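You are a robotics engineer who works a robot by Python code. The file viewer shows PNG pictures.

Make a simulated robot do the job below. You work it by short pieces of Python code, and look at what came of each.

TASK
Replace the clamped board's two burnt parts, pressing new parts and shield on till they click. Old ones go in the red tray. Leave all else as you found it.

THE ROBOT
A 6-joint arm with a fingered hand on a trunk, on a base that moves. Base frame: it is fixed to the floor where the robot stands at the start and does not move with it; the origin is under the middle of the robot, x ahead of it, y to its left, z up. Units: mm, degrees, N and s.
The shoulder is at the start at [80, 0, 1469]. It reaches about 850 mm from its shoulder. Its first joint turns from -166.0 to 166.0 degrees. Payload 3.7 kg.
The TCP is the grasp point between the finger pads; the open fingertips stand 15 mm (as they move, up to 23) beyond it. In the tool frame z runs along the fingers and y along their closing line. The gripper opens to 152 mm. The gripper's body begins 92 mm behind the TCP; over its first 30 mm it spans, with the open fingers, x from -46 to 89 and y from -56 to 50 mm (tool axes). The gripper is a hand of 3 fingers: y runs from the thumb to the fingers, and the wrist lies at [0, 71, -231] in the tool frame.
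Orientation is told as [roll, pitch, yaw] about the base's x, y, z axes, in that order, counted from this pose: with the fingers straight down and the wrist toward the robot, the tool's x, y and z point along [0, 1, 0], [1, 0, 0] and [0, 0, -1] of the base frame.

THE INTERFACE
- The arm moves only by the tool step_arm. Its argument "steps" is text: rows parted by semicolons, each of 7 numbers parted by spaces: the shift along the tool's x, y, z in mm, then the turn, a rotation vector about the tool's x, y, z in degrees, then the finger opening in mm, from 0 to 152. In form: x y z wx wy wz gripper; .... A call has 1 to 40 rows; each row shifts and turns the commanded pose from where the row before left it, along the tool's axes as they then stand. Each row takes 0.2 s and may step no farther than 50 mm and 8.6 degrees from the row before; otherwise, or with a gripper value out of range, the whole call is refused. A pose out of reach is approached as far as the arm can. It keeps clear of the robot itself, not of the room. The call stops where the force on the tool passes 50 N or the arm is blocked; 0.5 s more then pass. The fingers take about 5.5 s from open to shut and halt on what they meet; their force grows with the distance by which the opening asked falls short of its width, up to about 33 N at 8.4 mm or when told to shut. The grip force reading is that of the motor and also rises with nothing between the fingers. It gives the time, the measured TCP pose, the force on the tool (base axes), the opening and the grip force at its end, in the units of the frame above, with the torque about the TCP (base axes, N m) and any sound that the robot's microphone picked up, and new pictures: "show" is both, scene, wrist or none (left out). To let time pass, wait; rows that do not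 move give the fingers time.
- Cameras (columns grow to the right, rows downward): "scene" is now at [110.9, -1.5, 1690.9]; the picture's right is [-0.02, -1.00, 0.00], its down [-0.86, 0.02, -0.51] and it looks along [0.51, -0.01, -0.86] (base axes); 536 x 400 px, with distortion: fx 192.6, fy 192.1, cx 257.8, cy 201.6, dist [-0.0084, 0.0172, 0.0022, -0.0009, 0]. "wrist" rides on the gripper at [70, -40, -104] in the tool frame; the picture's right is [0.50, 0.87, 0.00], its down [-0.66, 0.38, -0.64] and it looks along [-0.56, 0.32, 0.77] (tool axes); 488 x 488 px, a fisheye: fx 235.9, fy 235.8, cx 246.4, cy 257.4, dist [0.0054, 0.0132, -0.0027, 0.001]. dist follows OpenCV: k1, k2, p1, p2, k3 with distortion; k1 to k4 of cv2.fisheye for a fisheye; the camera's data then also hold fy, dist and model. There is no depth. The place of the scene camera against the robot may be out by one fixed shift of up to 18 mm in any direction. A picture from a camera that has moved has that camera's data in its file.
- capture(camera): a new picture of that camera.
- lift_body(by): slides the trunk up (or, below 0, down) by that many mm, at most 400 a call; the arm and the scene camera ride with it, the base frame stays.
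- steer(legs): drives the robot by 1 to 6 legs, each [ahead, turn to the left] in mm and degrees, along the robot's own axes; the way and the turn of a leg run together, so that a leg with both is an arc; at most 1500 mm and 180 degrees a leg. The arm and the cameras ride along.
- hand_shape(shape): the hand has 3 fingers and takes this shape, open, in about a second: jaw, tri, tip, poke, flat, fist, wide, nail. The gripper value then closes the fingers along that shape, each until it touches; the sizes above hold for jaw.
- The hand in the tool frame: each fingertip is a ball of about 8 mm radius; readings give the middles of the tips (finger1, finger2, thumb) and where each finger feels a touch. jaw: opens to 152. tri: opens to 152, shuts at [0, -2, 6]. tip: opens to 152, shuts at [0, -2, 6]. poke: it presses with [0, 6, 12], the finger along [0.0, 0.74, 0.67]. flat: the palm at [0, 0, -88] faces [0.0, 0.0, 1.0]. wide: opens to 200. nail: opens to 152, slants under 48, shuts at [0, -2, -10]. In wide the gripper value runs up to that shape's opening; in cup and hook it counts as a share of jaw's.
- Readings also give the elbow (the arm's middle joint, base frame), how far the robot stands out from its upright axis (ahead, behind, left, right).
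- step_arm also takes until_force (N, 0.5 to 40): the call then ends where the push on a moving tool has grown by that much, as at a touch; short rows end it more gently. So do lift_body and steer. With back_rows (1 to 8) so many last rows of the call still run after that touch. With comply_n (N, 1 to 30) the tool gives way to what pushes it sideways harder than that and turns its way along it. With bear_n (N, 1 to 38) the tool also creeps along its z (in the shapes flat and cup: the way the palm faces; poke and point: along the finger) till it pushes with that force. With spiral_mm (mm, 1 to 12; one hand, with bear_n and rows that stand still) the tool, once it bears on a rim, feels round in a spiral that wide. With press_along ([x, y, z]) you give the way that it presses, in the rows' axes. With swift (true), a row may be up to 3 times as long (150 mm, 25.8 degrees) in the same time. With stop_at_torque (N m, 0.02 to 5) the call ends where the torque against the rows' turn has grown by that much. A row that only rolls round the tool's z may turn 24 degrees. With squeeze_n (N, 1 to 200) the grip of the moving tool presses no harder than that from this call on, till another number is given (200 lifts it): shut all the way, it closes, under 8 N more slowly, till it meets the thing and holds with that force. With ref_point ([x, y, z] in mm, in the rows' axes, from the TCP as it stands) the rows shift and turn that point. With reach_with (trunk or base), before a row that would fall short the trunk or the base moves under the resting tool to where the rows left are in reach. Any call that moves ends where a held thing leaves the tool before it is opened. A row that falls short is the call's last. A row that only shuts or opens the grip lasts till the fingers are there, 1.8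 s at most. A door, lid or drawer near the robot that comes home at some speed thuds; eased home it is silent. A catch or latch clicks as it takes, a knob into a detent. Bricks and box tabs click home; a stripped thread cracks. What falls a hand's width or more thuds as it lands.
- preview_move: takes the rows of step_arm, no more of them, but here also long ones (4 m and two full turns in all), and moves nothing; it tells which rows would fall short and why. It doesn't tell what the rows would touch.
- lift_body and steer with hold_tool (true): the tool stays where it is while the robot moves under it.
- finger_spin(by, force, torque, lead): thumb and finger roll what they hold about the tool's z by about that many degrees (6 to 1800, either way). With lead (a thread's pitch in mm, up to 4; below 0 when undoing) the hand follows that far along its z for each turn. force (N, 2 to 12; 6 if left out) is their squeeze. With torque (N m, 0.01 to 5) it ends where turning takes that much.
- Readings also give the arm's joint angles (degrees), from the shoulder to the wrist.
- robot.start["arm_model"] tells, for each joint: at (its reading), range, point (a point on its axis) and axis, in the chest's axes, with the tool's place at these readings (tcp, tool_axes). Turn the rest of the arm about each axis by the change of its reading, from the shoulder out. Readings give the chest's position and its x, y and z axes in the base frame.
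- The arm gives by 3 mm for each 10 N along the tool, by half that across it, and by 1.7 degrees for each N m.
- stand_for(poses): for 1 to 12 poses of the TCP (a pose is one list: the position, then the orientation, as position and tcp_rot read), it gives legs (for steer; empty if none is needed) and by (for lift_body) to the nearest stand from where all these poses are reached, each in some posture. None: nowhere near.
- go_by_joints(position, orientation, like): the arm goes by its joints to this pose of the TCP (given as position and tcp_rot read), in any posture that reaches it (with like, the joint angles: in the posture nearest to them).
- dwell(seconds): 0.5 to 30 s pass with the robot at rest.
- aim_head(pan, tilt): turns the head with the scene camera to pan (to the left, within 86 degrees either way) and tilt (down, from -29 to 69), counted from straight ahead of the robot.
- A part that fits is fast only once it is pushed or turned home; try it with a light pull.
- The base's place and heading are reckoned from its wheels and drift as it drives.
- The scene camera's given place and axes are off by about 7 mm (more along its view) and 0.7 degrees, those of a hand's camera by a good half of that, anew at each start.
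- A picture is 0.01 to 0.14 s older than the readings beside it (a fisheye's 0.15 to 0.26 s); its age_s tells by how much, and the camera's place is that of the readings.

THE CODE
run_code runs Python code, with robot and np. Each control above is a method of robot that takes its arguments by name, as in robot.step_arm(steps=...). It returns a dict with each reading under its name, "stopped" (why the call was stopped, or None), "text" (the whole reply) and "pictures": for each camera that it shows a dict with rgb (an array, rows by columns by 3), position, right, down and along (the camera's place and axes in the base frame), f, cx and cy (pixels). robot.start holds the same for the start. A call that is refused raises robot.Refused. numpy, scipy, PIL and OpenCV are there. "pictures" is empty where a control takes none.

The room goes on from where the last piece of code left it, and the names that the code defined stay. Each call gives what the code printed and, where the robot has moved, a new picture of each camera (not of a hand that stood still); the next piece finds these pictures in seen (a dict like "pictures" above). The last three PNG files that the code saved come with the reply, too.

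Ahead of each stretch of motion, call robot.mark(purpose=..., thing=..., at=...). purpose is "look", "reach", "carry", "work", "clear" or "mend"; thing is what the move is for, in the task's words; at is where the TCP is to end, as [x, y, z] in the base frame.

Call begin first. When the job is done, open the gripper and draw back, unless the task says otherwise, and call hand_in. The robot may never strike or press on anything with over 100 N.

Request:
begin()

```text
The code runs in /workdir/runs/start0.
time_s: 0.0
position: [325.9, 42.3, 798.4]
tcp_rot: [0.0, 0.0, 0.1]
ft_force: [0.3, 0.9, 0.6]
ft_torque: [0.02, -0.01, 0.0]
gripper_width: 151.6
gripper_force: 0.0
shape: jaw
fingertips: [[73.1, 41.8, 5.7], [-73.2, 42.2, 6.6], [0.1, -84.2, 5.6]]
joint angles: [-7.6, 7.2, 0.0, 66.7, 5.3, -113.6, 8.0]
elbow: [155.0, 8.5, 1135.6]
trunk travel left (down, up): [-829.0, 11.0]
robot x, y, heading: [1.5, -0.3, -0.2]
stands out: [451.0, 268.0, 304.0, 304.0]
chest position: [-0.2, -0.1, 1468.0]
chest axes: [[1.0, 0.0, 0.0], [0.0, 1.0, 0.0], [0.0, 0.0, 1.0]]
head pan, tilt: [-1.1, 59.2]
at 0 s; pictures: scene, wrist
```

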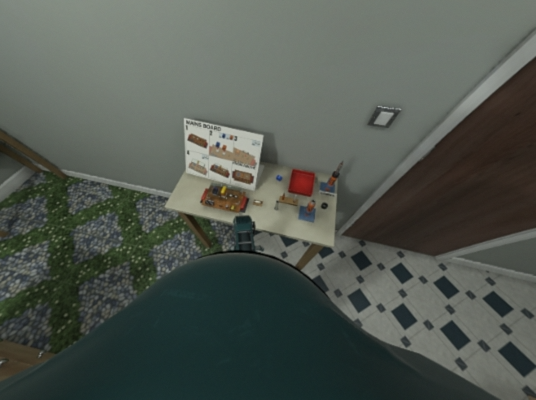

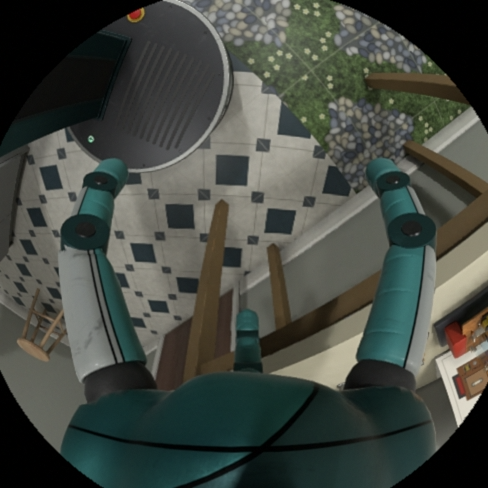

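```python
from PIL import Image
import cv2, json
print(robot.start.keys())
print(robot.start['arm_model'])
p=robot.start['pictures']['scene']
print({k:v for k,v in p.items() if k!='rgb'})
def crop(img,box,s,name):
    im=Image.fromarray(img).crop(box); im=im.resize((int(im.width*s),int(im.height*s)),Image.LANCZOS); im.save(name)
crop(p['rgb'],(155,105,355,265),6,'a.png')
print({k:v for k,v in robot.start['pictures']['wrist'].items() if k!='rgb'})
```

```text
dict_keys(['stopped', 'text', 'time_s', 'position', 'tcp_rot', 'ft_force', 'ft_torque', 'gripper_width', 'gripper_force', 'shape', 'fingertips', 'joint angles', 'elbow', 'trunk travel left (down, up)', 'robot x, y, heading', 'stands out', 'chest position', 'chest axes', 'head pan, tilt', 'pictures', 'arm_model'])
{'at': [-7.55, 7.24, 0.0, 66.72, 5.31, -113.6, 7.96], 'range': [[-164.0, 164.0], [-66.0, 124.0], [0.0, 0.0], [2.0, 147.0], [-164.0, 164.0], [-115.0, 55.0], [-172.0, 172.0]], 'point': [[80.0, 0.0, 98.3], [80.0, 0.0, 0.1], [92.8, 1.7, -101.5], [157.1, 10.2, -334.1], [227.3, 19.5, -391.0], [396.8, 42.0, -440.1], [351.8, 42.0, -493.8]], 'axis': [[0.0, 0.0, -1.0], [0.1315, -0.9913, 0.0], [0.0, 0.0, 0.0], [0.1315, -0.9913, 0.0], [0.9527, 0.1263, -0.2764], [0.1056, -0.9904, -0.0889], [-0.6427, 0.0003, -0.7662]], 'slides': [False, False, False, False, False, False, False], 'tcp': [326.1, 42.0, -670.7], 'tool_axes': [[0.0005, 1.0, -0.0001], [1.0, -0.0005, 0.0002], [0.0002, -0.0001, -1.0]]}
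{'position': array([ 1.1090e+02, -1.5000e+00,  1.6909e+03]), 'right': array([-0.0191, -0.9998,  0.    ]), 'down': array([-0.8591,  0.0164, -0.5115]), 'along': array([ 0.5114, -0.0098, -0.8593]), 'f': 192.6, 'cx': 257.8, 'cy': 201.6, 'fy': 192.1, 'dist': array([-0.0084,  0.0172,  0.0022, -0.0009,  0.    ]), 'model': 'radial', 'age_s': 0.031}
{'position': array([286.3, 111.9, 901.1]), 'right': array([ 8.655e-01,  5.009e-01, -3.000e-04]), 'down': array([ 0.3836, -0.6624,  0.6434]), 'along': array([ 0.3222, -0.557 , -0.7655]), 'f': 235.9, 'cx': 246.4, 'cy': 257.4, 'fy': 235.8, 'dist': array([ 0.0054,  0.0132, -0.0027,  0.001 ]), 'model': 'fisheye', 'age_s': 0.172}
at 0 s; pictures: a.png
```

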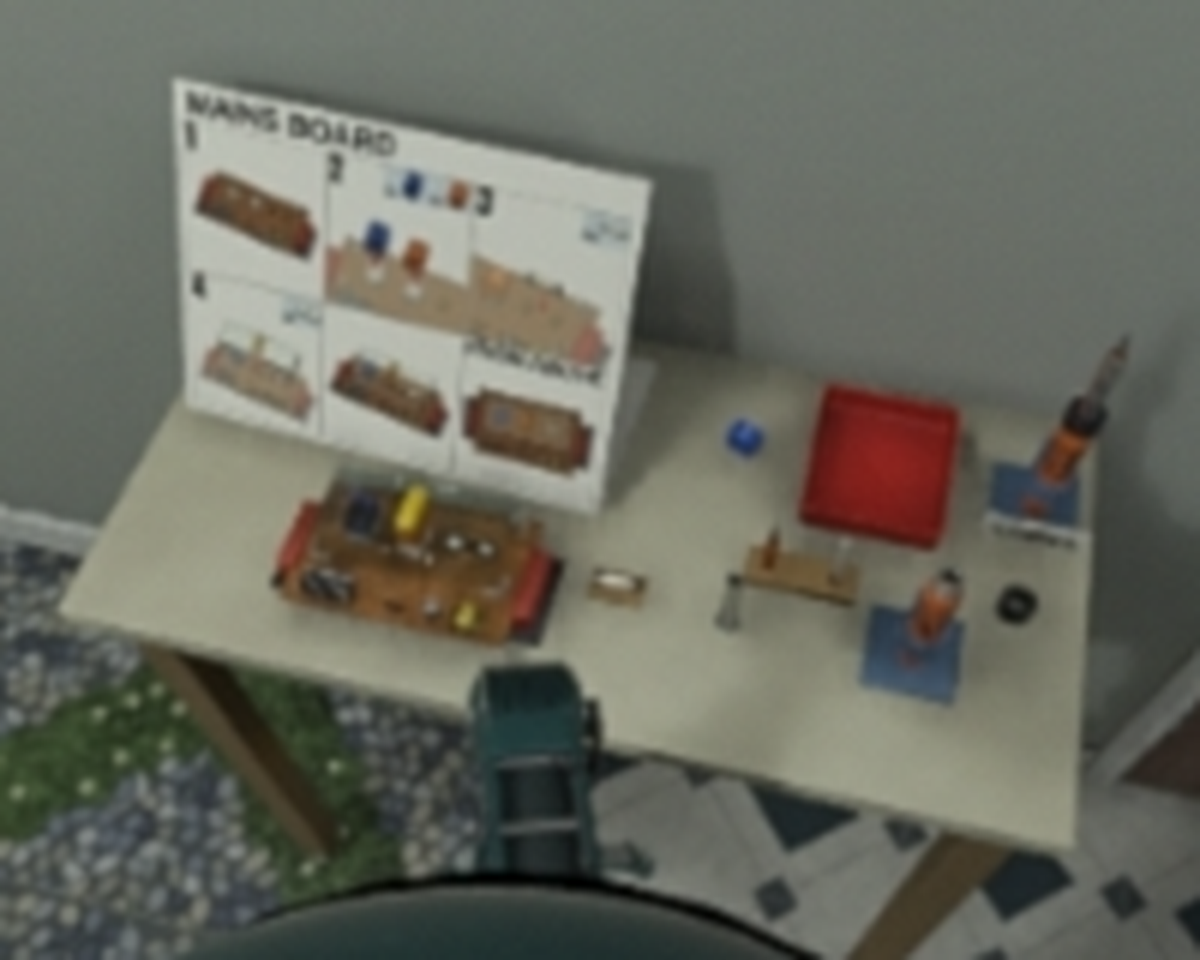

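```python
from scipy.spatial.transform import Rotation as Rot
def K(p): return np.array([[p['f'],0,p['cx']],[0,p['fy'],p['cy']],[0,0,1.]])
def Rc(p): return np.array([p['right'],p['down'],p['along']]).T
def ray(p,u,v):
    pts=np.array([[[u,v]]],float)
    if p['model']=='fisheye':
        x=(u-p['cx'])/p['f']; y=(v-p['cy'])/p['fy']; td=np.hypot(x,y); k=p['dist']; t=td
        for i in range(20): t=td/(1+k[0]*t**2+k[1]*t**4+k[2]*t**6+k[3]*t**8)
        d=np.array([np.sin(t)*x/max(td,1e-9),np.sin(t)*y/max(td,1e-9),np.cos(t)])
    else:
        n=cv2.undistortPoints(pts,K(p),np.array(p['dist']))[0,0]; d=np.array([n[0],n[1],1.])
    d=Rc(p)@d; return d/np.linalg.norm(d)
def onz(p,u,v,z):
    d=ray(p,u,v); o=np.array(p['position']); return o+d*(z-o[2])/d[2]
def proj(p,P):
    P=np.atleast_2d(np.array(P,float)); c=(P-p['position'])@Rc(p)
    if p['model']=='fisheye':
        r=np.hypot(c[:,0],c[:,1]); t=np.arctan2(r,c[:,2]); k=p['dist']
        td=t*(1+k[0]*t**2+k[1]*t**4+k[2]*t**6+k[3]*t**8); r=np.maximum(r,1e-9)
        return np.stack([p['cx']+p['f']*td*c[:,0]/r,p['cy']+p['fy']*td*c[:,1]/r],1)
    x=c[:,0]/c[:,2]; y=c[:,1]/c[:,2]; k1,k2,p1,p2,k3=p['dist']; r2=x*x+y*y; g=1+k1*r2+k2*r2**2+k3*r2**3
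    return np.stack([p['cx']+p['f']*(x*g+2*p1*x*y+p2*(r2+2*x*x)),p['cy']+p['fy']*(y*g+p1*(r2+2*y*y)+2*p2*x*y)],1)
def tri(obs):
    A=np.zeros((3,3)); b=np.zeros(3)
    for p,u,v in obs:
        d=ray(p,u,v); M=np.eye(3)-np.outer(d,d); A+=M; b+=M@p['position']
    X=np.linalg.solve(A,b); return X,[np.round(proj(p,X)[0]-[u,v],1) for p,u,v in obs]
def avg(cam,n=8):
    ims=[]
    for i in range(n):
        r=robot.capture(camera=cam); p=r['pictures'][cam]; ims.append(p['rgb'].astype(float))
    p=dict(p); p['rgb']=np.clip(np.mean(ims,0)+.5,0,255).astype(np.uint8); return p
S0=avg('scene'); W0=avg('wrist')
crop(S0['rgb'],(155,105,355,265),6,'a.png')
crop(W0['rgb'],(328,200,488,440),4,'b.png')
for z in (700,750,800,850,900):
    print(z,[onz(S0,u,v,z).round() for u,v in [(165.5,206.5),(334,245),(338,176),(225,199)]])
```

```text
700 [array([678., 532., 700.]), array([ 426., -410.,  700.]), array([ 886., -540.,  700.]), array([723., 185., 700.])]
750 [array([649., 505., 750.]), array([ 410., -390.,  750.]), array([ 847., -513.,  750.]), array([692., 175., 750.])]
800 [array([621., 478., 800.]), array([ 394., -369.,  800.]), array([ 808., -485.,  800.]), array([661., 166., 800.])]
850 [array([592., 451., 850.]), array([ 378., -348.,  850.]), array([ 769., -458.,  850.]), array([630., 157., 850.])]
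900 [array([564., 424., 900.]), array([ 362., -328.,  900.]), array([ 730., -431.,  900.]), array([599., 147., 900.])]
at 0 s; pictures: a.png, b.png
```

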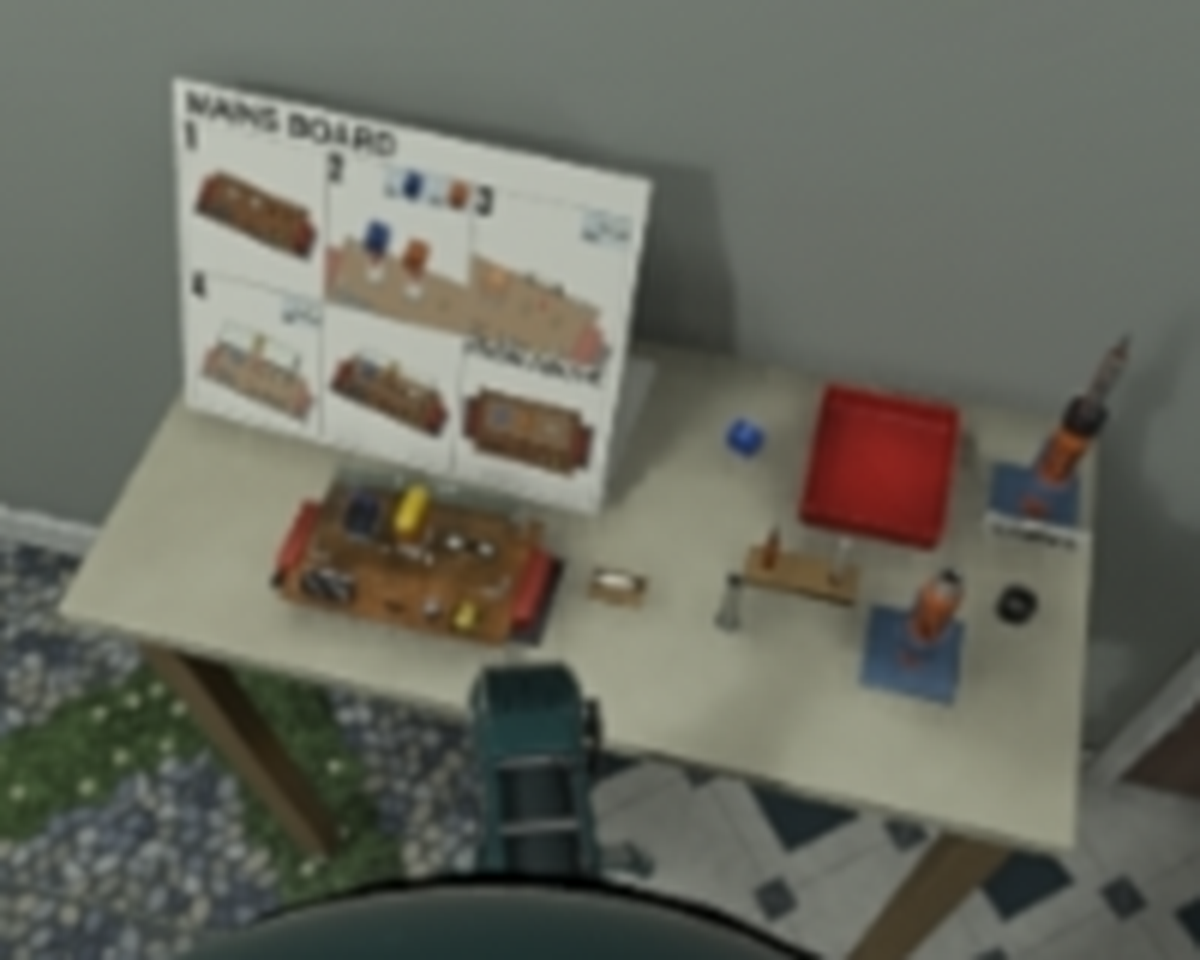

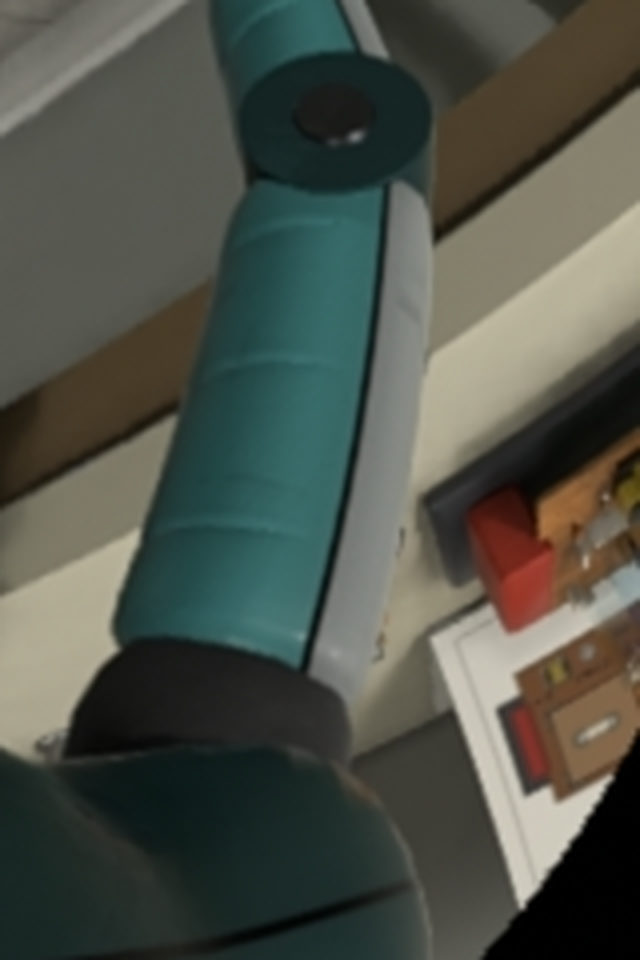

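```python
print(tri([(S0,244.6,211.7),(W0,433.8,323.8)]))
print(tri([(S0,254.6,190.0),(W0,435.5,358.5)]))
```

```text
(array([586.4141935 ,  54.89794997, 786.31961977]), [array([0.8, 0.3]), array([ 3.4, -1.2])])
(array([721.58930268,   1.53225406, 791.03465225]), [array([0.6, 0.2]), array([ 1.9, -0.6])])
at 0 s; pictures: none, as the robot has not moved
```

```python
def sp(x,y): return 155+(x+.5)/6-.5,105+(y+.5)/6-.5
for n,(x,y),z in [('FL',(62,610),790),('FR',(1075,843),790),('BR',(1100,425),790),('posterL',(185,408),790),('posterR',(602,513),790),('knob',(415,495),900),('cap old',(362,510),850),('fuse old',(470,545),825),('cap new',(745,437),810),('fuse new',(617,580),805),('tray',(880,465),795),('rack',(800,575),800)]:
    print(n,onz(S0,*sp(x,y),z).round())
for z in (1000,1030,1060,1090): print(z,onz(S0,*sp(175,78),z).round(),onz(S0,*sp(652,182),z).round())
AM=robot.start['arm_model']
R0=np.array([[0,1,0],[1,0,0],[0,0,-1.]]).T
def Rof(rpy): return Rot.from_euler('xyz',rpy,degrees=True).as_matrix()@R0
def rpyof(R): return Rot.from_matrix(R@R0.T).as_euler('xyz',degrees=True)
for pos in ([650,170,1000],[650,170,950],[650,170,900],[650,170,820],[560,170,950],[450,100,900]):
  for yaw in (-15,75,-105):
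    r=robot.stand_for(poses=[pos+[0,0,yaw]]); print(pos,yaw,r['text'][:200].replace('\n',' | '))
```

```text
FL [628. 487. 790.]
FR [ 397. -372.  790.]
BR [ 820. -491.  790.]
posterL [859. 418. 790.]
posterR [723.   3. 790.]
knob [670. 158. 900.]
cap old [690. 214. 850.]
fuse old [667. 121. 825.]
cap new [ 795. -135.  810.]
fuse new [640. -10. 805.]
tray [ 771. -265.  795.]
rack [ 646. -175.  800.]
1000 [1086.  399. 1000.] [ 932.  -46. 1000.]
1030 [1044.  382. 1030.] [ 897.  -44. 1030.]
1060 [1001.  364. 1060.] [ 861.  -42. 1060.]
1090 [ 959.  347. 1090.] [ 825.  -40. 1090.]
[650, 170, 1000] -15 legs: None | by: None
[650, 170, 1000] 75 legs: [[0.0, 53.1], [375.0, 0.0], [0.0, -53.1]] | by: 0.0
[650, 170, 1000] -105 legs: [[150.0, 0.0]] | by: 0.0
[650, 170, 950] -15 legs: None | by: None
[650, 170, 950] 75 legs: [[0.0, 45.0], [318.2, 0.0], [0.0, -45.0]] | by: 0.0
[650, 170, 950] -105 legs: [[150.0, 0.0]] | by: -100.0
[650, 170, 900] -15 legs: [[525.0, 0.0], [0.0, -15.0]] | by: 0.0
[650, 170, 900] 75 legs: [[0.0, 36.9], [375.0, 0.0], [0.0, -36.9]] | by: 0.0
[650, 170, 900] -105 legs: [[150.0, 0.0]] | by: -100.0
[650, 170, 820] -15 legs: [[450.0, 0.0]] | by: 0.0
[650, 170, 820] 75 legs: [[0.0, 45.0], [318.2, 0.0], [0.0, -45.0]] | by: -100.0
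[650, 170, 820] -105 legs: [[150.0, 0.0]] | by: -200.0
[560, 170, 950] -15 legs: [[450.0, 0.0]] | by: 0.0
[560, 170, 950] 75 legs: [[0.0, 56.3], [270.4, 0.0], [0.0, -56.3]] | by: 0.0
[560, 170, 950] -105 legs: [] | by: -200.0
[450, 100, 900] -15 legs: [[375.0, 0.0]] | by: 0.0
[450, 100, 900] 75 legs: [[0.0, 45.0], [106.1, 0.0], [0.0, -45.0]] | by: 0.0
[450, 100, 900] -105 legs: [] | by: 0.0
at 0 s; pictures: scene, wrist
```

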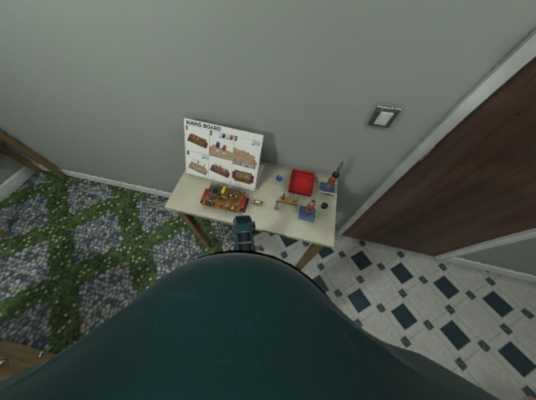

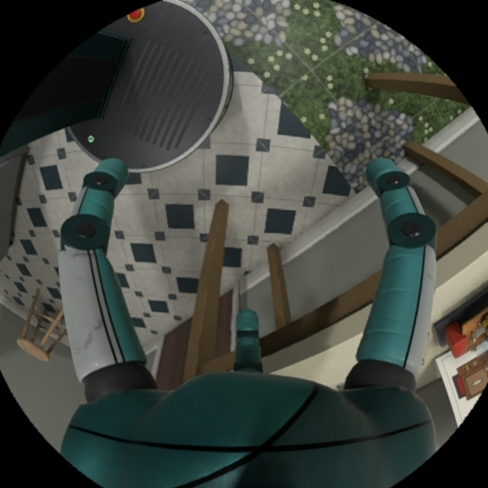

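```python
from scipy.optimize import least_squares
q0=np.array(AM['at']); PT=np.array(AM['point']); AX=np.array(AM['axis']); RG=np.array(AM['range']); J=[0,1,3,4,5,6]
def rodr(a,t):
    a=a/np.linalg.norm(a); Kx=np.array([[0,-a[2],a[1]],[a[2],0,-a[0]],[-a[1],a[0],0]]); return np.eye(3)+np.sin(t)*Kx+(1-np.cos(t))*Kx@Kx
def fk(q,allp=False):
    R=np.eye(3); t=np.zeros(3); pts=[]
    for i in J:
        pts.append(R@PT[i]+t)
        Ri=rodr(AX[i],np.radians(q[i]-q0[i])); t=t+R@(PT[i]-Ri@PT[i]); R=R@Ri
    P=R@np.array(AM['tcp'])+t; Rt=R@np.array(AM['tool_axes']).T
    return (P,Rt,pts) if allp else (P,Rt)
def ik(P,R,qi,chest=(0,0,1468),head=0):
    Rh=Rot.from_euler('z',head,degrees=True).as_matrix(); Pl=Rh.T@(np.array(P,float)-chest); Rl=Rh.T@R
    def f(x):
        q=np.zeros(7); q[J]=x; p,r=fk(q); return np.r_[p-Pl,200*Rot.from_matrix(r@Rl.T).as_rotvec()]
    s=least_squares(f,np.clip(np.array(qi)[J],RG[J,0]+.01,RG[J,1]-.01),bounds=(RG[J,0],RG[J,1]),max_nfev=40)
    q=np.zeros(7); q[J]=s.x; return q,np.linalg.norm(s.fun)
np.set_printoptions(suppress=True,precision=1,linewidth=160)
for ch,hd in [((200,0,1468),0),((200,0,1350),0)]:
  print(ch)
  for pos in ([670,160,1000],[670,160,830],[795,-135,810],[771,-265,850],[640,-10,805]):
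    for yaw,qi in ((165,[0,30,0,60,0,-40,170]),(-150,[0,30,0,60,0,-40,150]),(-105,[0,30,0,60,0,-60,100]),(120,[0,30,0,60,0,-60,-120]),(75,[0,30,0,60,0,-60,-80])):
        q,e=ik(pos,Rof([0,0,yaw]),qi,ch,hd); print(pos,yaw,q,round(e,1))
```

```text
(200, 0, 1468)
[670, 160, 1000] 165 [ -6.9   3.8   0.  107.6  16.8 -64.6 172. ] 136.7
[670, 160, 1000] -150 [-20.8  11.6   0.  105.8   6.  -77.9 171.6] 0.0
[670, 160, 1000] -105 [-13.9  16.6   0.   98.6  34.3 -92.6 127.5] 0.0
[670, 160, 1000] 120 [ -32.    22.3    0.    89.5  -42.4 -107.8 -103. ] 0.0
[670, 160, 1000] 75 [ -29.    52.4    0.    25.4  -30.4 -115.   -51.2] 51.9
[670, 160, 830] 165 [ -8.7   9.1   0.   61.2  26.1 -25.8 172. ] 105.3
[670, 160, 830] -150 [-20.8  11.    0.   69.1   9.1 -40.9 166. ] 0.0
[670, 160, 830] -105 [-13.9  17.4   0.   59.8  39.7 -61.8 104.3] 0.0
[670, 160, 830] 120 [-32.   25.9   0.   45.7 -41.2 -77.2 -76.5] 0.0
[670, 160, 830] 75 [-29.1  42.7   0.   13.5 -27.5 -85.1 -36.3] 9.2
[795, -135, 810] 165 [ 15.4  40.9   0.   12.3   7.8 -10.5 172. ] 19.7
[795, -135, 810] -150 [ 19.8  41.3   0.   13.5  55.1 -34.5  88.6] 31.9
[795, -135, 810] -105 [ 21.1  43.3   0.   13.5  44.8 -59.   58.6] 58.6
[795, -135, 810] 120 [  9.5  41.3   0.   13.5 -55.1 -34.8 -88. ] 32.2
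[795, -135, 810] 75 [  8.3  43.3   0.   13.5 -44.6 -59.3 -58.2] 59.0
[771, -265, 850] 165 [ 30.1  45.1   0.   13.5  29.  -19.6 140.8] 14.2
[771, -265, 850] -150 [ 34.2  46.2   0.   13.5  50.3 -45.7  83.5] 34.3
[771, -265, 850] -105 [ 34.3  48.    0.   13.5  38.8 -68.3  53.2] 63.1
[771, -265, 850] 120 [  24.4   45.4    0.    13.5  -46.7  -29.6 -108.8] 20.0
[771, -265, 850] 75 [ 22.   46.9   0.   13.5 -47.2 -55.8 -70.5] 46.1
[640, -10, 805] 165 [  9.4   0.3   0.   75.1  12.9 -34.3 172. ] 42.4
[640, -10, 805] -150 [  8.6   3.4   0.   73.4  32.4 -48.4 125.7] 0.0
[640, -10, 805] -105 [ 12.9  12.7   0.   61.   41.4 -76.2  80.9] 0.0
[640, -10, 805] 120 [ -9.    8.4   0.   67.1 -41.3 -65.4 -96.6] 0.0
[640, -10, 805] 75 [ -8.8  20.    0.   49.7 -36.  -88.7 -59.2] 0.0
(200, 0, 1350)
[670, 160, 1000] 165 [ -28.9   27.5    0.   120.9  -27.2 -112.8  172. ] 132.1
[670, 160, 1000] -150 [ -20.5   22.1    0.   119.4    6.7 -101.7  172. ] 8.1
[670, 160, 1000] -105 [ -13.9   26.2    0.   111.9   37.2 -111.3  141.1] 0.0
[670, 160, 1000] 120 [ -32.5   27.1    0.   104.7  -49.4 -115.  -119.5] 32.0
[670, 160, 1000] 75 [ -29.4   22.9    0.   100.8  -47.6 -115.   -82.9] 122.1
[670, 160, 830] 165 [ -6.1   2.3   0.   97.2  20.3 -52.9 172. ] 128.3
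[670, 160, 830] -150 [-20.8   9.5   0.   97.2   6.4 -67.1 170.4] 0.0
[670, 160, 830] -105 [-13.9  14.7   0.   89.8  34.5 -83.8 121.5] 0.0
[670, 160, 830] 120 [-32.   20.9   0.   80.4 -40.7 -99.9 -95.8] 0.0
[670, 160, 830] 75 [ -28.7   33.4    0.    55.9  -31.5 -115.   -55.2] 20.0
[795, -135, 810] 165 [ 16.9  29.7   0.   60.8   7.  -50.6 172. ] 17.3
[795, -135, 810] -150 [ 20.6  35.2   0.   51.3  33.9 -63.  120.1] 0.0
[795, -135, 810] -105 [ 22.1  53.9   0.   13.5  40.9 -75.6  69.2] 8.5
[795, -135, 810] 120 [   8.7   35.4    0.    51.   -34.2  -63.2 -119.3] 0.0
[795, -135, 810] 75 [  7.3  53.9   0.   13.5 -40.8 -75.9 -68.7] 8.9
[771, -265, 850] 165 [ 30.3  35.2   0.   60.   11.7 -56.8 161.7] 0.0
[771, -265, 850] -150 [ 35.   44.8   0.   41.4  38.  -71.2 107.3] 0.0
[771, -265, 850] -105 [ 35.   58.6   0.   13.5  37.1 -84.4  61.9] 20.5
[771, -265, 850] 120 [  24.1   37.6    0.    55.7  -25.4  -61.5 -138.2] 0.0
[771, -265, 850] 75 [ 21.1  57.8   0.   13.5 -42.3 -71.7 -82.1] 1.2
[640, -10, 805] 165 [ 11.   -3.4   0.  105.   11.6 -60.  172. ] 54.1
[640, -10, 805] -150 [  8.6   0.7   0.  102.6  25.  -71.8 140.3] 0.0
[640, -10, 805] -105 [ 12.9   8.8   0.   92.6  40.4 -97.4  99. ] 0.0
[640, -10, 805] 120 [  -9.     5.2    0.    97.3  -37.   -86.6 -114.1] 0.0
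[640, -10, 805] 75 [  -8.8   14.4    0.    84.8  -39.5 -112.2  -77.4] 0.0
at 0 s; pictures: none, as the robot has not moved
```

```python
for z in (200,250,300,350):
    print(z,[onz(W0,u,v,z).round() for u,v in [(130,38),(108,118),(232,75),(205,140),(135,172),(190,5),(72,135)]])
def steerend(a,t):
    t_=np.radians(t); return np.array([a*np.sin(t_)/t_,a*(1-np.cos(t_))/t_])
e=steerend(240,-20); print(e)
for cz in (1468,1400):
  ch=(e[0],e[1],cz)
  for pos,yaws in (([670,160,1020],[165]),([690,214,840],[165,120]),([667,121,820],[165]),([795,-135,810],[100,120,145,165]),([771,-265,830],[120,145]),([640,-10,805],[165,175]),([545,-90,880],[150,165]),([545,-90,980],[150,165]),([720,380,880],[165,120,210])):
    for yaw in yaws:
        q,er=ik(pos,Rof([0,0,yaw]),[0,30,0,60,0,-60,-130],ch,-20); print(cz,pos,yaw,q,round(er,1))
```

```text
200 [array([-92., 125., 200.]), array([ -66., -127.,  200.]), array([228., 135., 200.]), array([252., -70., 200.]), array([  83., -265.,  200.]), array([ 25., 270., 200.]), array([-190., -228.,  200.])]
250 [array([-65., 124., 250.]), array([ -41., -110.,  250.]), array([232., 133., 250.]), array([254., -57., 250.]), array([  98., -238.,  250.]), array([ 44., 259., 250.]), array([-156., -204.,  250.])]
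300 [array([-38., 123., 300.]), array([-16., -93., 300.]), array([237., 132., 300.]), array([257., -44., 300.]), array([ 112., -211.,  300.]), array([ 63., 247., 300.]), array([-122., -179.,  300.])]
350 [array([-11., 122., 350.]), array([  9., -76., 350.]), array([241., 130., 350.]), array([259., -31., 350.]), array([ 127., -184.,  350.]), array([ 81., 236., 350.]), array([ -88., -155.,  350.])]
[235.2 -41.5]
1468 [670, 160, 1020] 165 [ -60.3   17.6    0.   101.7  -32.   -93.1 -134.1] 0.0
1468 [690, 214, 840] 165 [ -64.    28.9    0.    42.7  -41.5  -56.3 -101.9] 0.0
1468 [690, 214, 840] 120 [-64.7  44.3   0.   13.5 -40.4 -71.5 -57.1] 15.2
1468 [667, 121, 820] 165 [ -55.8   12.5    0.    64.8  -37.2  -55.6 -113.6] 0.0
1468 [795, -135, 810] 100 [-19.8  41.    0.   13.5 -49.6 -53.8 -69.6] 22.9
1468 [795, -135, 810] 120 [-19.1  40.1   0.   13.5 -53.6 -42.3 -83.3] 10.4
1468 [795, -135, 810] 145 [ -16.6   34.5    0.    24.2  -42.4  -30.  -116.5] 0.0
1468 [795, -135, 810] 165 [ -13.4   30.2    0.    32.8  -13.5  -23.9 -161.1] 0.0
1468 [771, -265, 830] 120 [  -2.4   36.8    0.    24.8  -44.1  -38.6 -107.9] 0.0
1468 [771, -265, 830] 145 [   1.1   30.2    0.    37.9  -17.9  -30.1 -153.7] 0.0
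1468 [640, -10, 805] 165 [ -36.4   -1.8    0.    79.4  -28.   -45.6 -134.5] 0.0
1468 [640, -10, 805] 175 [ -34.1   -2.7    0.    80.4  -18.8  -40.8 -150.7] 0.0
1468 [545, -90, 880] 150 [ -24.7  -20.9    0.   112.8  -25.   -59.9 -138.9] 0.0
1468 [545, -90, 880] 165 [ -19.   -22.1    0.   113.6  -11.3  -52.9 -162.3] 0.0
1468 [545, -90, 980] 150 [ -24.7  -19.1    0.   133.6  -21.8  -80.6 -148.3] 0.0
1468 [545, -90, 980] 165 [ -19.   -20.6    0.   134.5   -9.3  -75.  -166.7] 0.0
1468 [720, 380, 880] 165 [-72.9  50.2   0.   13.5 -48.8 -47.5 -82.5] 54.6
1468 [720, 380, 880] 120 [-72.7  51.9   0.   13.5 -37.2 -69.5 -51.8] 83.4
1468 [720, 380, 880] 210 [ -69.6   49.1    0.    13.5  -32.4  -22.1 -134.5] 33.1
1400 [670, 160, 1020] 165 [ -60.3   23.     0.   109.6  -33.1 -104.4 -141.3] 0.0
1400 [690, 214, 840] 165 [ -64.    24.     0.    66.6  -35.6  -71.2 -115.1] 0.0
1400 [690, 214, 840] 120 [-65.   37.4   0.   42.8 -38.4 -91.8 -72.2] 0.0
1400 [667, 121, 820] 165 [ -55.8    9.7    0.    83.8  -32.3  -69.  -124. ] 0.0
1400 [795, -135, 810] 100 [-20.4  36.3   0.   37.9 -41.8 -71.8 -86.8] 0.0
1400 [795, -135, 810] 120 [ -19.4   29.2    0.    51.   -38.3  -63.1 -108. ] 0.0
1400 [795, -135, 810] 145 [ -16.6   24.     0.    60.1  -25.5  -51.4 -138.2] 0.0
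1400 [795, -135, 810] 165 [ -13.4   22.2    0.    63.1   -7.6  -45.8 -168.2] 0.0
1400 [771, -265, 830] 120 [  -2.4   27.2    0.    59.   -30.6  -58.4 -127.8] 0.0
1400 [771, -265, 830] 145 [   1.1   24.     0.    64.4  -11.6  -49.9 -161.7] 0.0
1400 [640, -10, 805] 165 [ -36.4   -4.3    0.    97.3  -22.9  -59.4 -142.8] 0.0
1400 [640, -10, 805] 175 [ -34.1   -5.2    0.    98.2  -14.8  -55.5 -156.6] 0.0
1400 [545, -90, 880] 150 [ -24.7  -20.5    0.   127.4  -22.4  -73.5 -145.4] 0.0
1400 [545, -90, 880] 165 [ -19.   -21.9    0.   128.3   -9.7  -67.5 -165.4] 0.0
1400 [545, -90, 980] 150 [ -24.7  -13.     0.   145.5  -21.7  -97.3 -155. ] 0.0
1400 [545, -90, 980] 165 [ -19.   -14.4    0.   146.6   -9.   -93.  -169.6] 0.0
1400 [720, 380, 880] 165 [-73.4  56.4   0.   13.5 -44.3 -55.9 -90.1] 28.3
1400 [720, 380, 880] 120 [-73.2  57.8   0.   13.5 -36.2 -78.1 -56.4] 59.6
1400 [720, 380, 880] 210 [ -69.8   55.7    0.    13.5  -23.9  -32.3 -144.1] 4.7
at 0 s; pictures: none, as the robot has not moved
```

```python
print('leg foot',onz(W0,222,201,0).round())
def pose(r): return np.array(r['position'],float),Rof(r['tcp_rot'])
P_,R_=pose(robot.start)
CP=R_.T@(W0['position']-P_); CR=R_.T@Rc(W0); print(CP,CR.round(3).tolist())
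def wcam(P,R):
    p=dict(W0); p['position']=P+R@CP; M=R@CR; p['right'],p['down'],p['along']=M.T; return p
mask=np.zeros((488,488),np.uint8); cv2.circle(mask,(246,257),270,1,-1)
for poly in ([(100,158),(128,165),(110,240),(140,365),(80,380),(58,260)],[(368,160),(395,158),(436,230),(420,370),(355,365),(385,240)],[(236,310),(260,310),(263,375),(235,375)],[(60,488),(60,420),(80,375),(420,370),(440,488)]):
    cv2.fillPoly(mask,[np.array(poly)],0)
mask[:3]=0;mask[-3:]=0;mask[:,:3]=0;mask[:,-3:]=0
pL,pR=np.array([859,418,790.]),np.array([723,3,790.]); up=np.array([125,-40,275.])
G=np.array([pL+(pR-pL)*a+up*b for a in np.linspace(.36,.97,8) for b in np.linspace(.08,.9,6)])
pn=np.cross(pR-pL,up); pn/=np.linalg.norm(pn)
B=np.array([[690,214,850],[667,121,825],[670,158,900],[675,165,830]])
Rh=Rot.from_euler('z',-20,degrees=True).as_matrix(); ch=np.array([235,-41.5,1468])
qe,_=ik([670,160,960],Rof([0,0,165]),[0,30,0,60,0,-60,-130],ch,-20)
Re=Rof([0,0,165]); Rs=Rh@R_; Ps=ch+Rh@(P_-[0,0,1468])
rng=np.random.default_rng(0); res=[]
for i in range(60000):
    q=np.array([rng.uniform(-85,-10),rng.uniform(-40,40),0,rng.uniform(50,140),rng.uniform(-90,40),rng.uniform(-110,-10),rng.uniform(-168,-20)])
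    p,r=fk(q); P=ch+Rh@p; R=Rh@r
    if P[2]<980 or P[2]>1150 or P@[.966,-.259,0]>620: continue
    c=wcam(P,R); 
    uv=np.clip(proj(c,np.r_[G,B]),0,487).astype(int); vis=mask[uv[:,1],uv[:,0]]
    if vis[:len(G)].mean()<.85: continue
    d=G-c['position']; dist=np.linalg.norm(d,axis=1); resn=np.mean(dist/np.sqrt(np.abs(d@pn)/dist))
    ang=np.degrees(Rot.from_matrix(R@Re.T).magnitude()); ang0=np.degrees(Rot.from_matrix(R@Rs.T).magnitude())
    res.append((resn+1.5*ang+.5*ang0-400*vis[:len(G)].mean()-40*vis[len(G):].mean(),q,P,rpyof(R),resn,ang,ang0,vis[:len(G)].mean(),vis[len(G):]))
res.sort(key=lambda x:x[0]); print(qe,len(res))
for x in res[:10]: print(*[np.round(y,2) for y in x])
```

```text
leg foot [ 420. -325.    0.]
[  69.7  -39.5 -102.7] [[0.499, -0.663, -0.558], [0.866, 0.382, 0.321], [0.0, -0.643, 0.766]]
[ -60.3   14.9    0.    92.2  -32.2  -82.8 -127.6] 675
68.72 [ -83.2   13.4    0.    71.5  -85.4  -65.3 -123.2] [687.3 197.8 986. ] [  44.2   33.1 -149.9] 318.28 61.05 147.71 0.94 [1 1 1 1]
79.44 [ -76.1   14.     0.    93.5  -66.2  -87.7 -119.9] [ 670.4  158.7 1021.9] [ 10.5  27.4 164.6] 344.64 29.39 178.11 0.9 [1 1 1 1]
88.42 [ -74.3   -2.1    0.   103.9  -55.7  -49.3 -159.7] [ 676.4  152.9 1009.7] [  39.2   23.6 -136.1] 330.82 66.44 129.22 0.92 [1 1 1 1]
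89.83 [ -80.6    1.6    0.    82.3  -78.1  -38.5 -162.5] [684.3 191.6 982. ] [  65.6    9.  -112.4] 326.43 97.79 113.44 1.0 [1 1 1 1]
95.1 [ -75.7    9.6    0.   100.5  -61.   -65.5 -130.3] [ 695.4  204.  1044.4] [  10.4   33.6 -172. ] 346.78 40.09 156.37 0.88 [1 1 1 1]
98.82 [ -77.1   24.1    0.    84.6  -70.   -99.  -108.2] [ 682.8  191.4 1052.2] [  1.6  28.3 146. ] 362.88 34.21 165.94 0.9 [1 1 1 1]
104.55 [ -75.7   -7.9    0.    97.3  -73.5  -23.  -154.9] [ 667.8  194.9 1000.6] [  56.5   24.4 -106.4] 340.19 93.33 112.07 0.98 [1 1 1 1]
105.04 [ -75.5   25.8    0.    85.   -64.4 -103.7  -95.3] [ 686.5  209.7 1048.8] [-10.4  20.8 131.7] 351.41 38.85 154.05 0.85 [1 1 1 1]
106.05 [ -68.9   -7.8    0.   118.9  -61.   -57.2 -122.5] [ 672.2  119.7 1053. ] [ -1.8  39.3 179.1] 385.83 41.84 161.58 0.96 [1 1 1 1]
106.41 [-79.7  -3.3   0.  112.  -73.4 -84.3 -80.3] [ 650.1  148.3 1045. ] [-34.5  29.2 134.1] 374.27 48.82 164.49 0.96 [1 1 1 1]
at 0 s; pictures: none, as the robot has not moved
```

```python
from scipy.spatial.transform import Slerp
last=robot.start
def show(r):
    global last; last=r
    print(' | '.join(f"{k}: {r[k]}" for k in r if k not in ('text','pictures','elbow','stands out','chest axes','head pan, tilt','trunk travel left (down, up)')))
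    return r
def rows_of(P,R,seq):
    out=[]
    for (P1,R1,g) in seq:
        d=R.T@(np.array(P1)-P); w=np.degrees(Rot.from_matrix(R.T@R1).as_rotvec())
        out.append(' '.join(f'{x:.3f}' for x in (*d,*w,g))); P,R=np.array(P1),R1
    return '; '.join(out)
def line(P,R,P1,R1,g,g0=None,step=40,ang=7.5,n=None):
    P1=np.array(P1,float); a=np.degrees(Rot.from_matrix(R.T@R1).magnitude())
    n=n or int(max(1,np.ceil(np.linalg.norm(P1-P)/step),np.ceil(a/ang))); s=Slerp([0,1],Rot.from_matrix([R,R1]))
    return [(P+(P1-P)*t,s(t).as_matrix(),g if g0 is None else g0+(g-g0)*t) for t in np.arange(1,n+1)/n]
Pv=np.array([655,150,1030.]); Rv=Rof([10,29,165])
qv,er=ik(Pv,Rv,[-76,14,0,93,-66,-88,-120],ch,-20); print(qv,er)
c=wcam(Pv,Rv); uv=np.clip(proj(c,np.r_[G,B]),0,487).astype(int); print(mask[uv[:,1],uv[:,0]][:48].reshape(8,6).T[::-1],uv[48:])
seq=[]
N=26
for t in np.arange(1,N+1)/N:
    s=.5*t+.5*(3*t*t-2*t**3)
    p,r=fk(q0+(qv-q0)*s); seq.append((p+[0,0,1468],Rot.from_matrix(r).as_matrix(),152))
for s in seq[::3]+[seq[-1]]: print(s[0],rpyof(s[1]))
rows=rows_of(P_,R_,seq); A=np.array([[float(x) for x in r.split()] for r in rows.split(';')]); print(np.linalg.norm(A[:,:3],axis=1).max(),np.linalg.norm(A[:,3:6],axis=1).max())
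print(robot.preview_move(steps=rows)['text'])
```

```text
[ -77.9   10.7    0.    98.9  -67.9  -88.9 -120.8] 3.1415741319481684e-13
[[1 1 1 1 1 1 1 0]
 [0 1 1 1 1 1 1 1]
 [0 0 0 0 1 1 1 1]
 [1 1 1 1 1 1 1 1]
 [1 1 1 1 1 1 1 1]
 [1 1 1 1 1 1 1 1]] [[255 250]
 [295 191]
 [272 222]
 [279 219]]
[332.6  47.6 798.9] [ 0.4 -1.5  4. ]
[355.8  73.7 807.7] [ 0.7 -6.8 20.8]
[376.5 113.7 823.6] [ -1.3 -11.7  43.8]
[386.4 162.3 846.2] [ -5.8 -13.1  71.3]
[383.5 210.5 874.5] [-10.1  -8.8  99.9]
[372.3 251.2 907.7] [-11.1   0.1 126.1]
[358.5 282.4 945.6] [ -7.5  11.  148.5]
[344.7 305.2 985.3] [ -0.4  20.7 167.2]
[ 332.5  320.2 1020.6] [   7.7   27.5 -178.6]
[ 329.2  323.6 1030. ] [  10.   29. -175.]
18.775642039621445 9.494465177143997
every row is in reach
fingertips at the last pose, as now bent (base frame): [[296.0, 247.0, 1015.0], [296.0, 392.0, 993.0], [406.0, 329.0, 1065.0]]
at 0 s; pictures: scene, wrist
```

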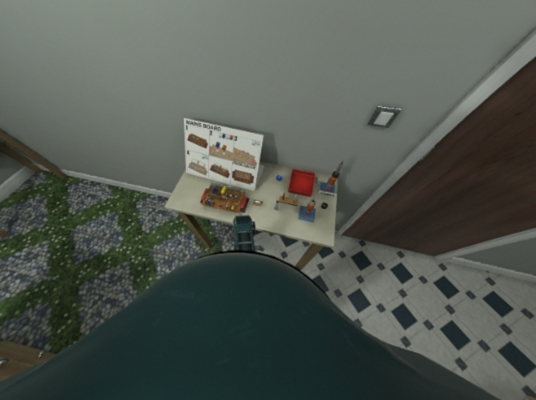

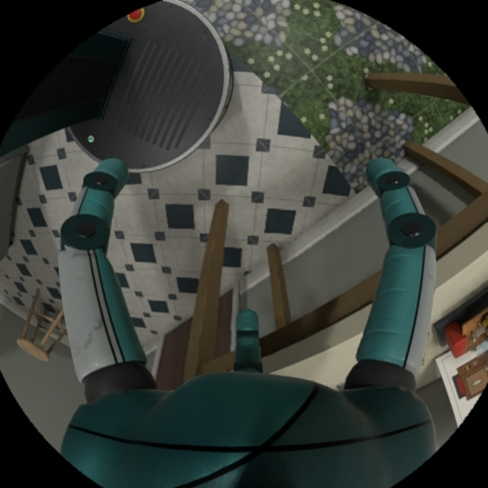

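```python
seq=[]; N=30
for t in np.arange(1,N+1)/N:
    s=.5*t+.5*(3*t*t-2*t**3)
    p,r=fk(q0+(qv-q0)*s); seq.append((p+[0,0,1468],Rot.from_matrix(r).as_matrix(),152))
robot.mark(purpose='reach',thing='shield',at=[655,150,1030])
show(robot.step_arm(steps=rows_of(P_,R_,seq)))
S1=avg('scene'); W1=avg('wrist')
crop(W1['rgb'],(0,0,488,488),2.5,'a.png')
```

```text
stopped: None | time_s: 6.5 | position: [331.0, 324.1, 1029.3] | tcp_rot: [9.9, 29.2, -175.0] | ft_force: [0.6, 0.4, 0.2] | ft_torque: [0.01, -0.02, 0.02] | gripper_width: 151.6 | gripper_force: 0.0 | shape: jaw | fingertips: [[73.1, 41.8, 5.7], [-73.2, 42.2, 6.6], [0.1, -84.2, 5.6]] | joint angles: [-77.8, 10.6, 0.0, 98.6, -68.0, -88.5, -120.4] | joints allow a turn about the tool's z of: [40.0, -40.0] | robot x, y, heading: [1.5, -0.3, -0.2] | chest position: [-0.3, 0.1, 1468.0]
at 6 s; pictures: scene, wrist, a.png
```

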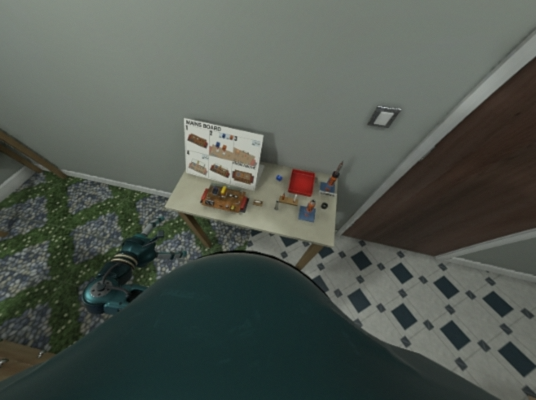

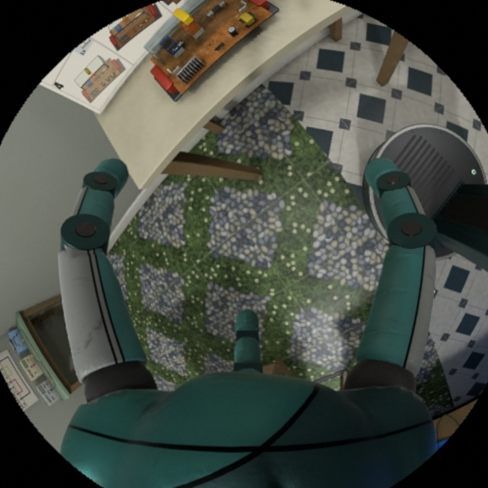

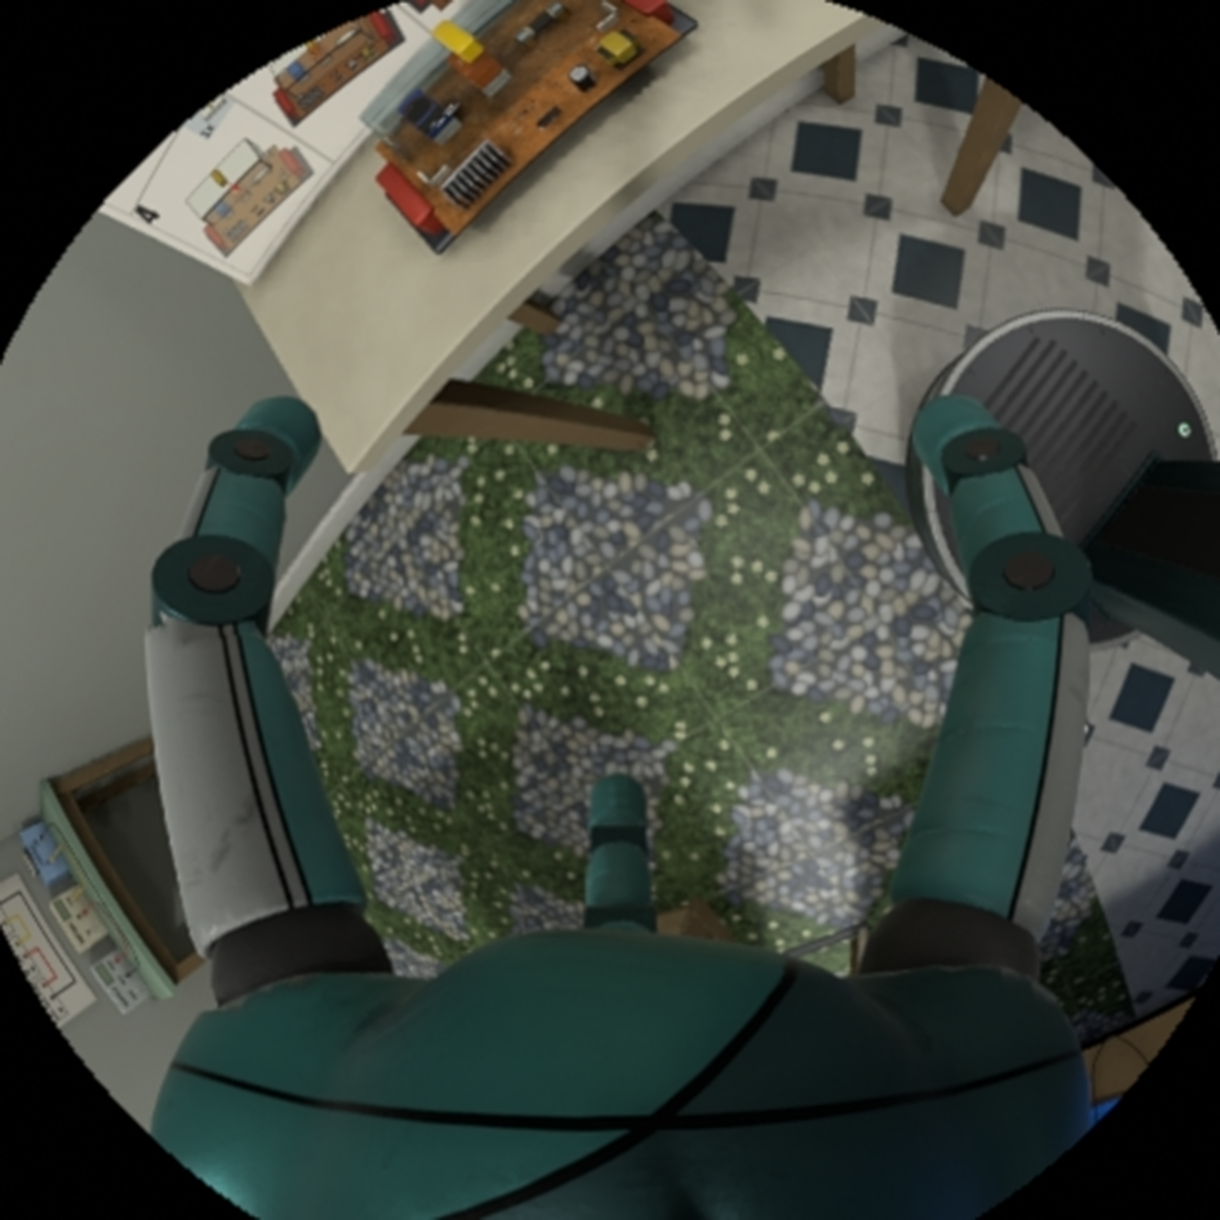

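```python
def view(p,target,width,name=None,px=1000,up=(0,0,1),hpx=None):
    # virtual pinhole toward target
    d=np.array(target,float)-p['position']; D=np.linalg.norm(d); d/=D; rt=np.cross(d,up); rt/=np.linalg.norm(rt); dn=np.cross(d,rt)
    hpx=hpx or px; f=px*D/width; u,v=np.meshgrid(np.arange(px)-px/2,np.arange(hpx)-hpx/2)
    X=p['position']+d*f+u[...,None]*rt+v[...,None]*dn
    uv=proj(p,X.reshape(-1,3)).reshape(hpx,px,2).astype(np.float32)
    im=cv2.remap(p['rgb'],uv[...,0],uv[...,1],cv2.INTER_LANCZOS4)
    if name: Image.fromarray(im).save(name)
    return dict(rgb=im,position=np.array(p['position']),right=rt,down=dn,along=d,f=f,fy=f,cx=px/2,cy=hpx/2,dist=np.zeros(5),model='radial')
V1=view(W1,[660,160,840],400,'a.png',1200,hpx=900)
print(tri([(S1,*sp(62,610)),(W1,352/2.5-.3,472/2.5-.3)]))
print(tri([(S1,*sp(417,495)),(W1,447/2.5-.3,33/2.5-.3)]))
print(tri([(S1,*sp(185,408)),(W1,252/2.5-.3,284/2.5-.3)]))
```

```text
(array([654. , 508.9, 744.3]), [array([0.5, 0. ]), array([-0.6,  1. ])])
(array([675.8, 155.4, 881. ]), [array([0.9, 1.1]), array([-4.6,  0.4])])
(array([846.9, 406.1, 799.9]), [array([1.1, 0.4]), array([-2. ,  1.8])])
at 6 s; pictures: a.png
```

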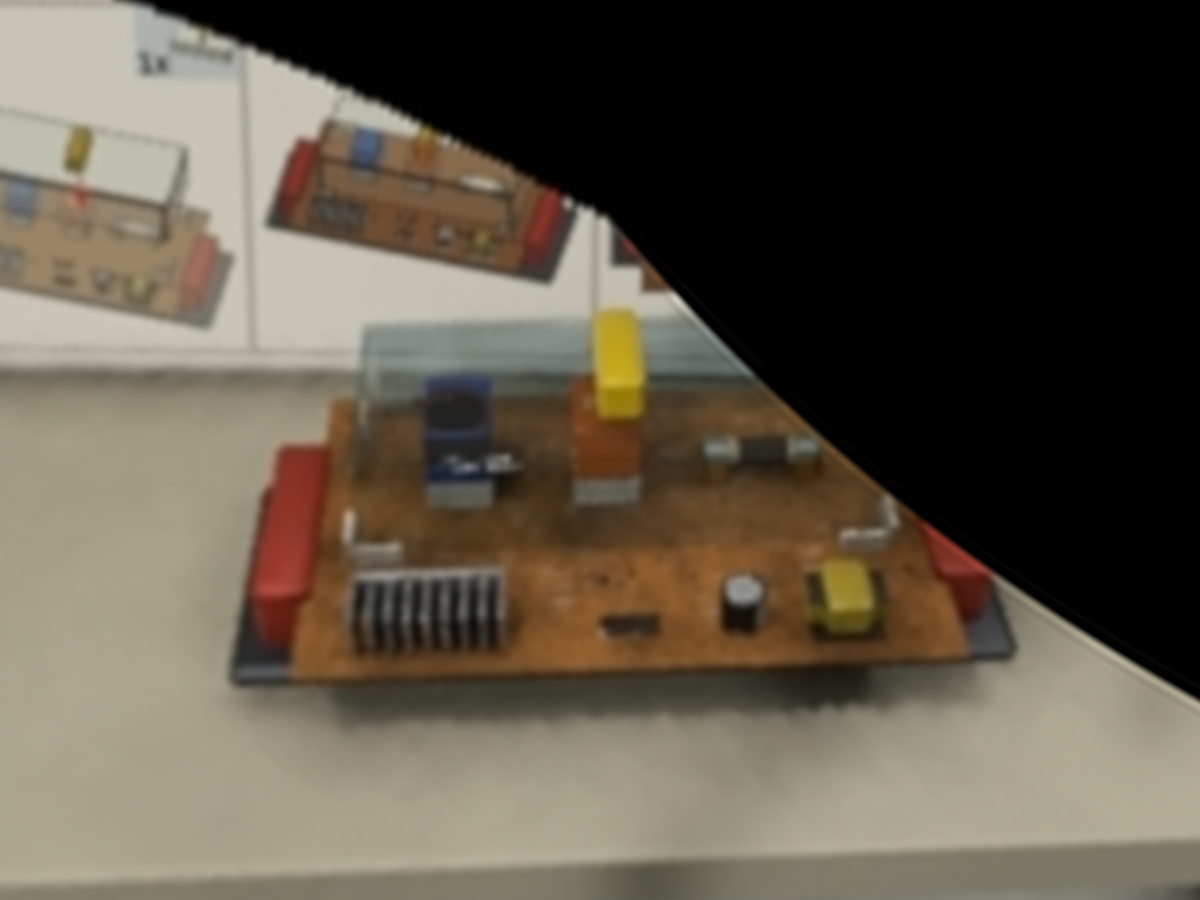

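```python
robot.mark(purpose='reach',thing='shield',at=[655,150,1030])
show(robot.steer(legs=[[240,-20]]))
S2=avg('scene'); W2=avg('wrist',12)
crop(W2['rgb'],(0,0,488,488),2.5,'a.png')
V2=view(W2,[850,190,920],560,'b.png',1400,hpx=1000)
```

```text
stopped: None | time_s: 8.9 | position: [655.6, 154.1, 1029.6] | tcp_rot: [10.0, 29.1, 165.3] | ft_force: [-0.6, 1.2, -0.4] | ft_torque: [-0.01, -0.01, 0.0] | gripper_width: 151.6 | gripper_force: 0.0 | shape: jaw | fingertips: [[73.1, 41.8, 5.7], [-73.2, 42.2, 6.6], [0.1, -84.2, 5.6]] | joint angles: [-77.7, 10.7, 0.0, 98.6, -68.0, -88.5, -120.4] | robot x, y, heading: [233.5, -37.8, -19.6] | chest position: [234.3, -39.0, 1470.0]
at 9 s; pictures: scene, wrist, a.png, b.png
```

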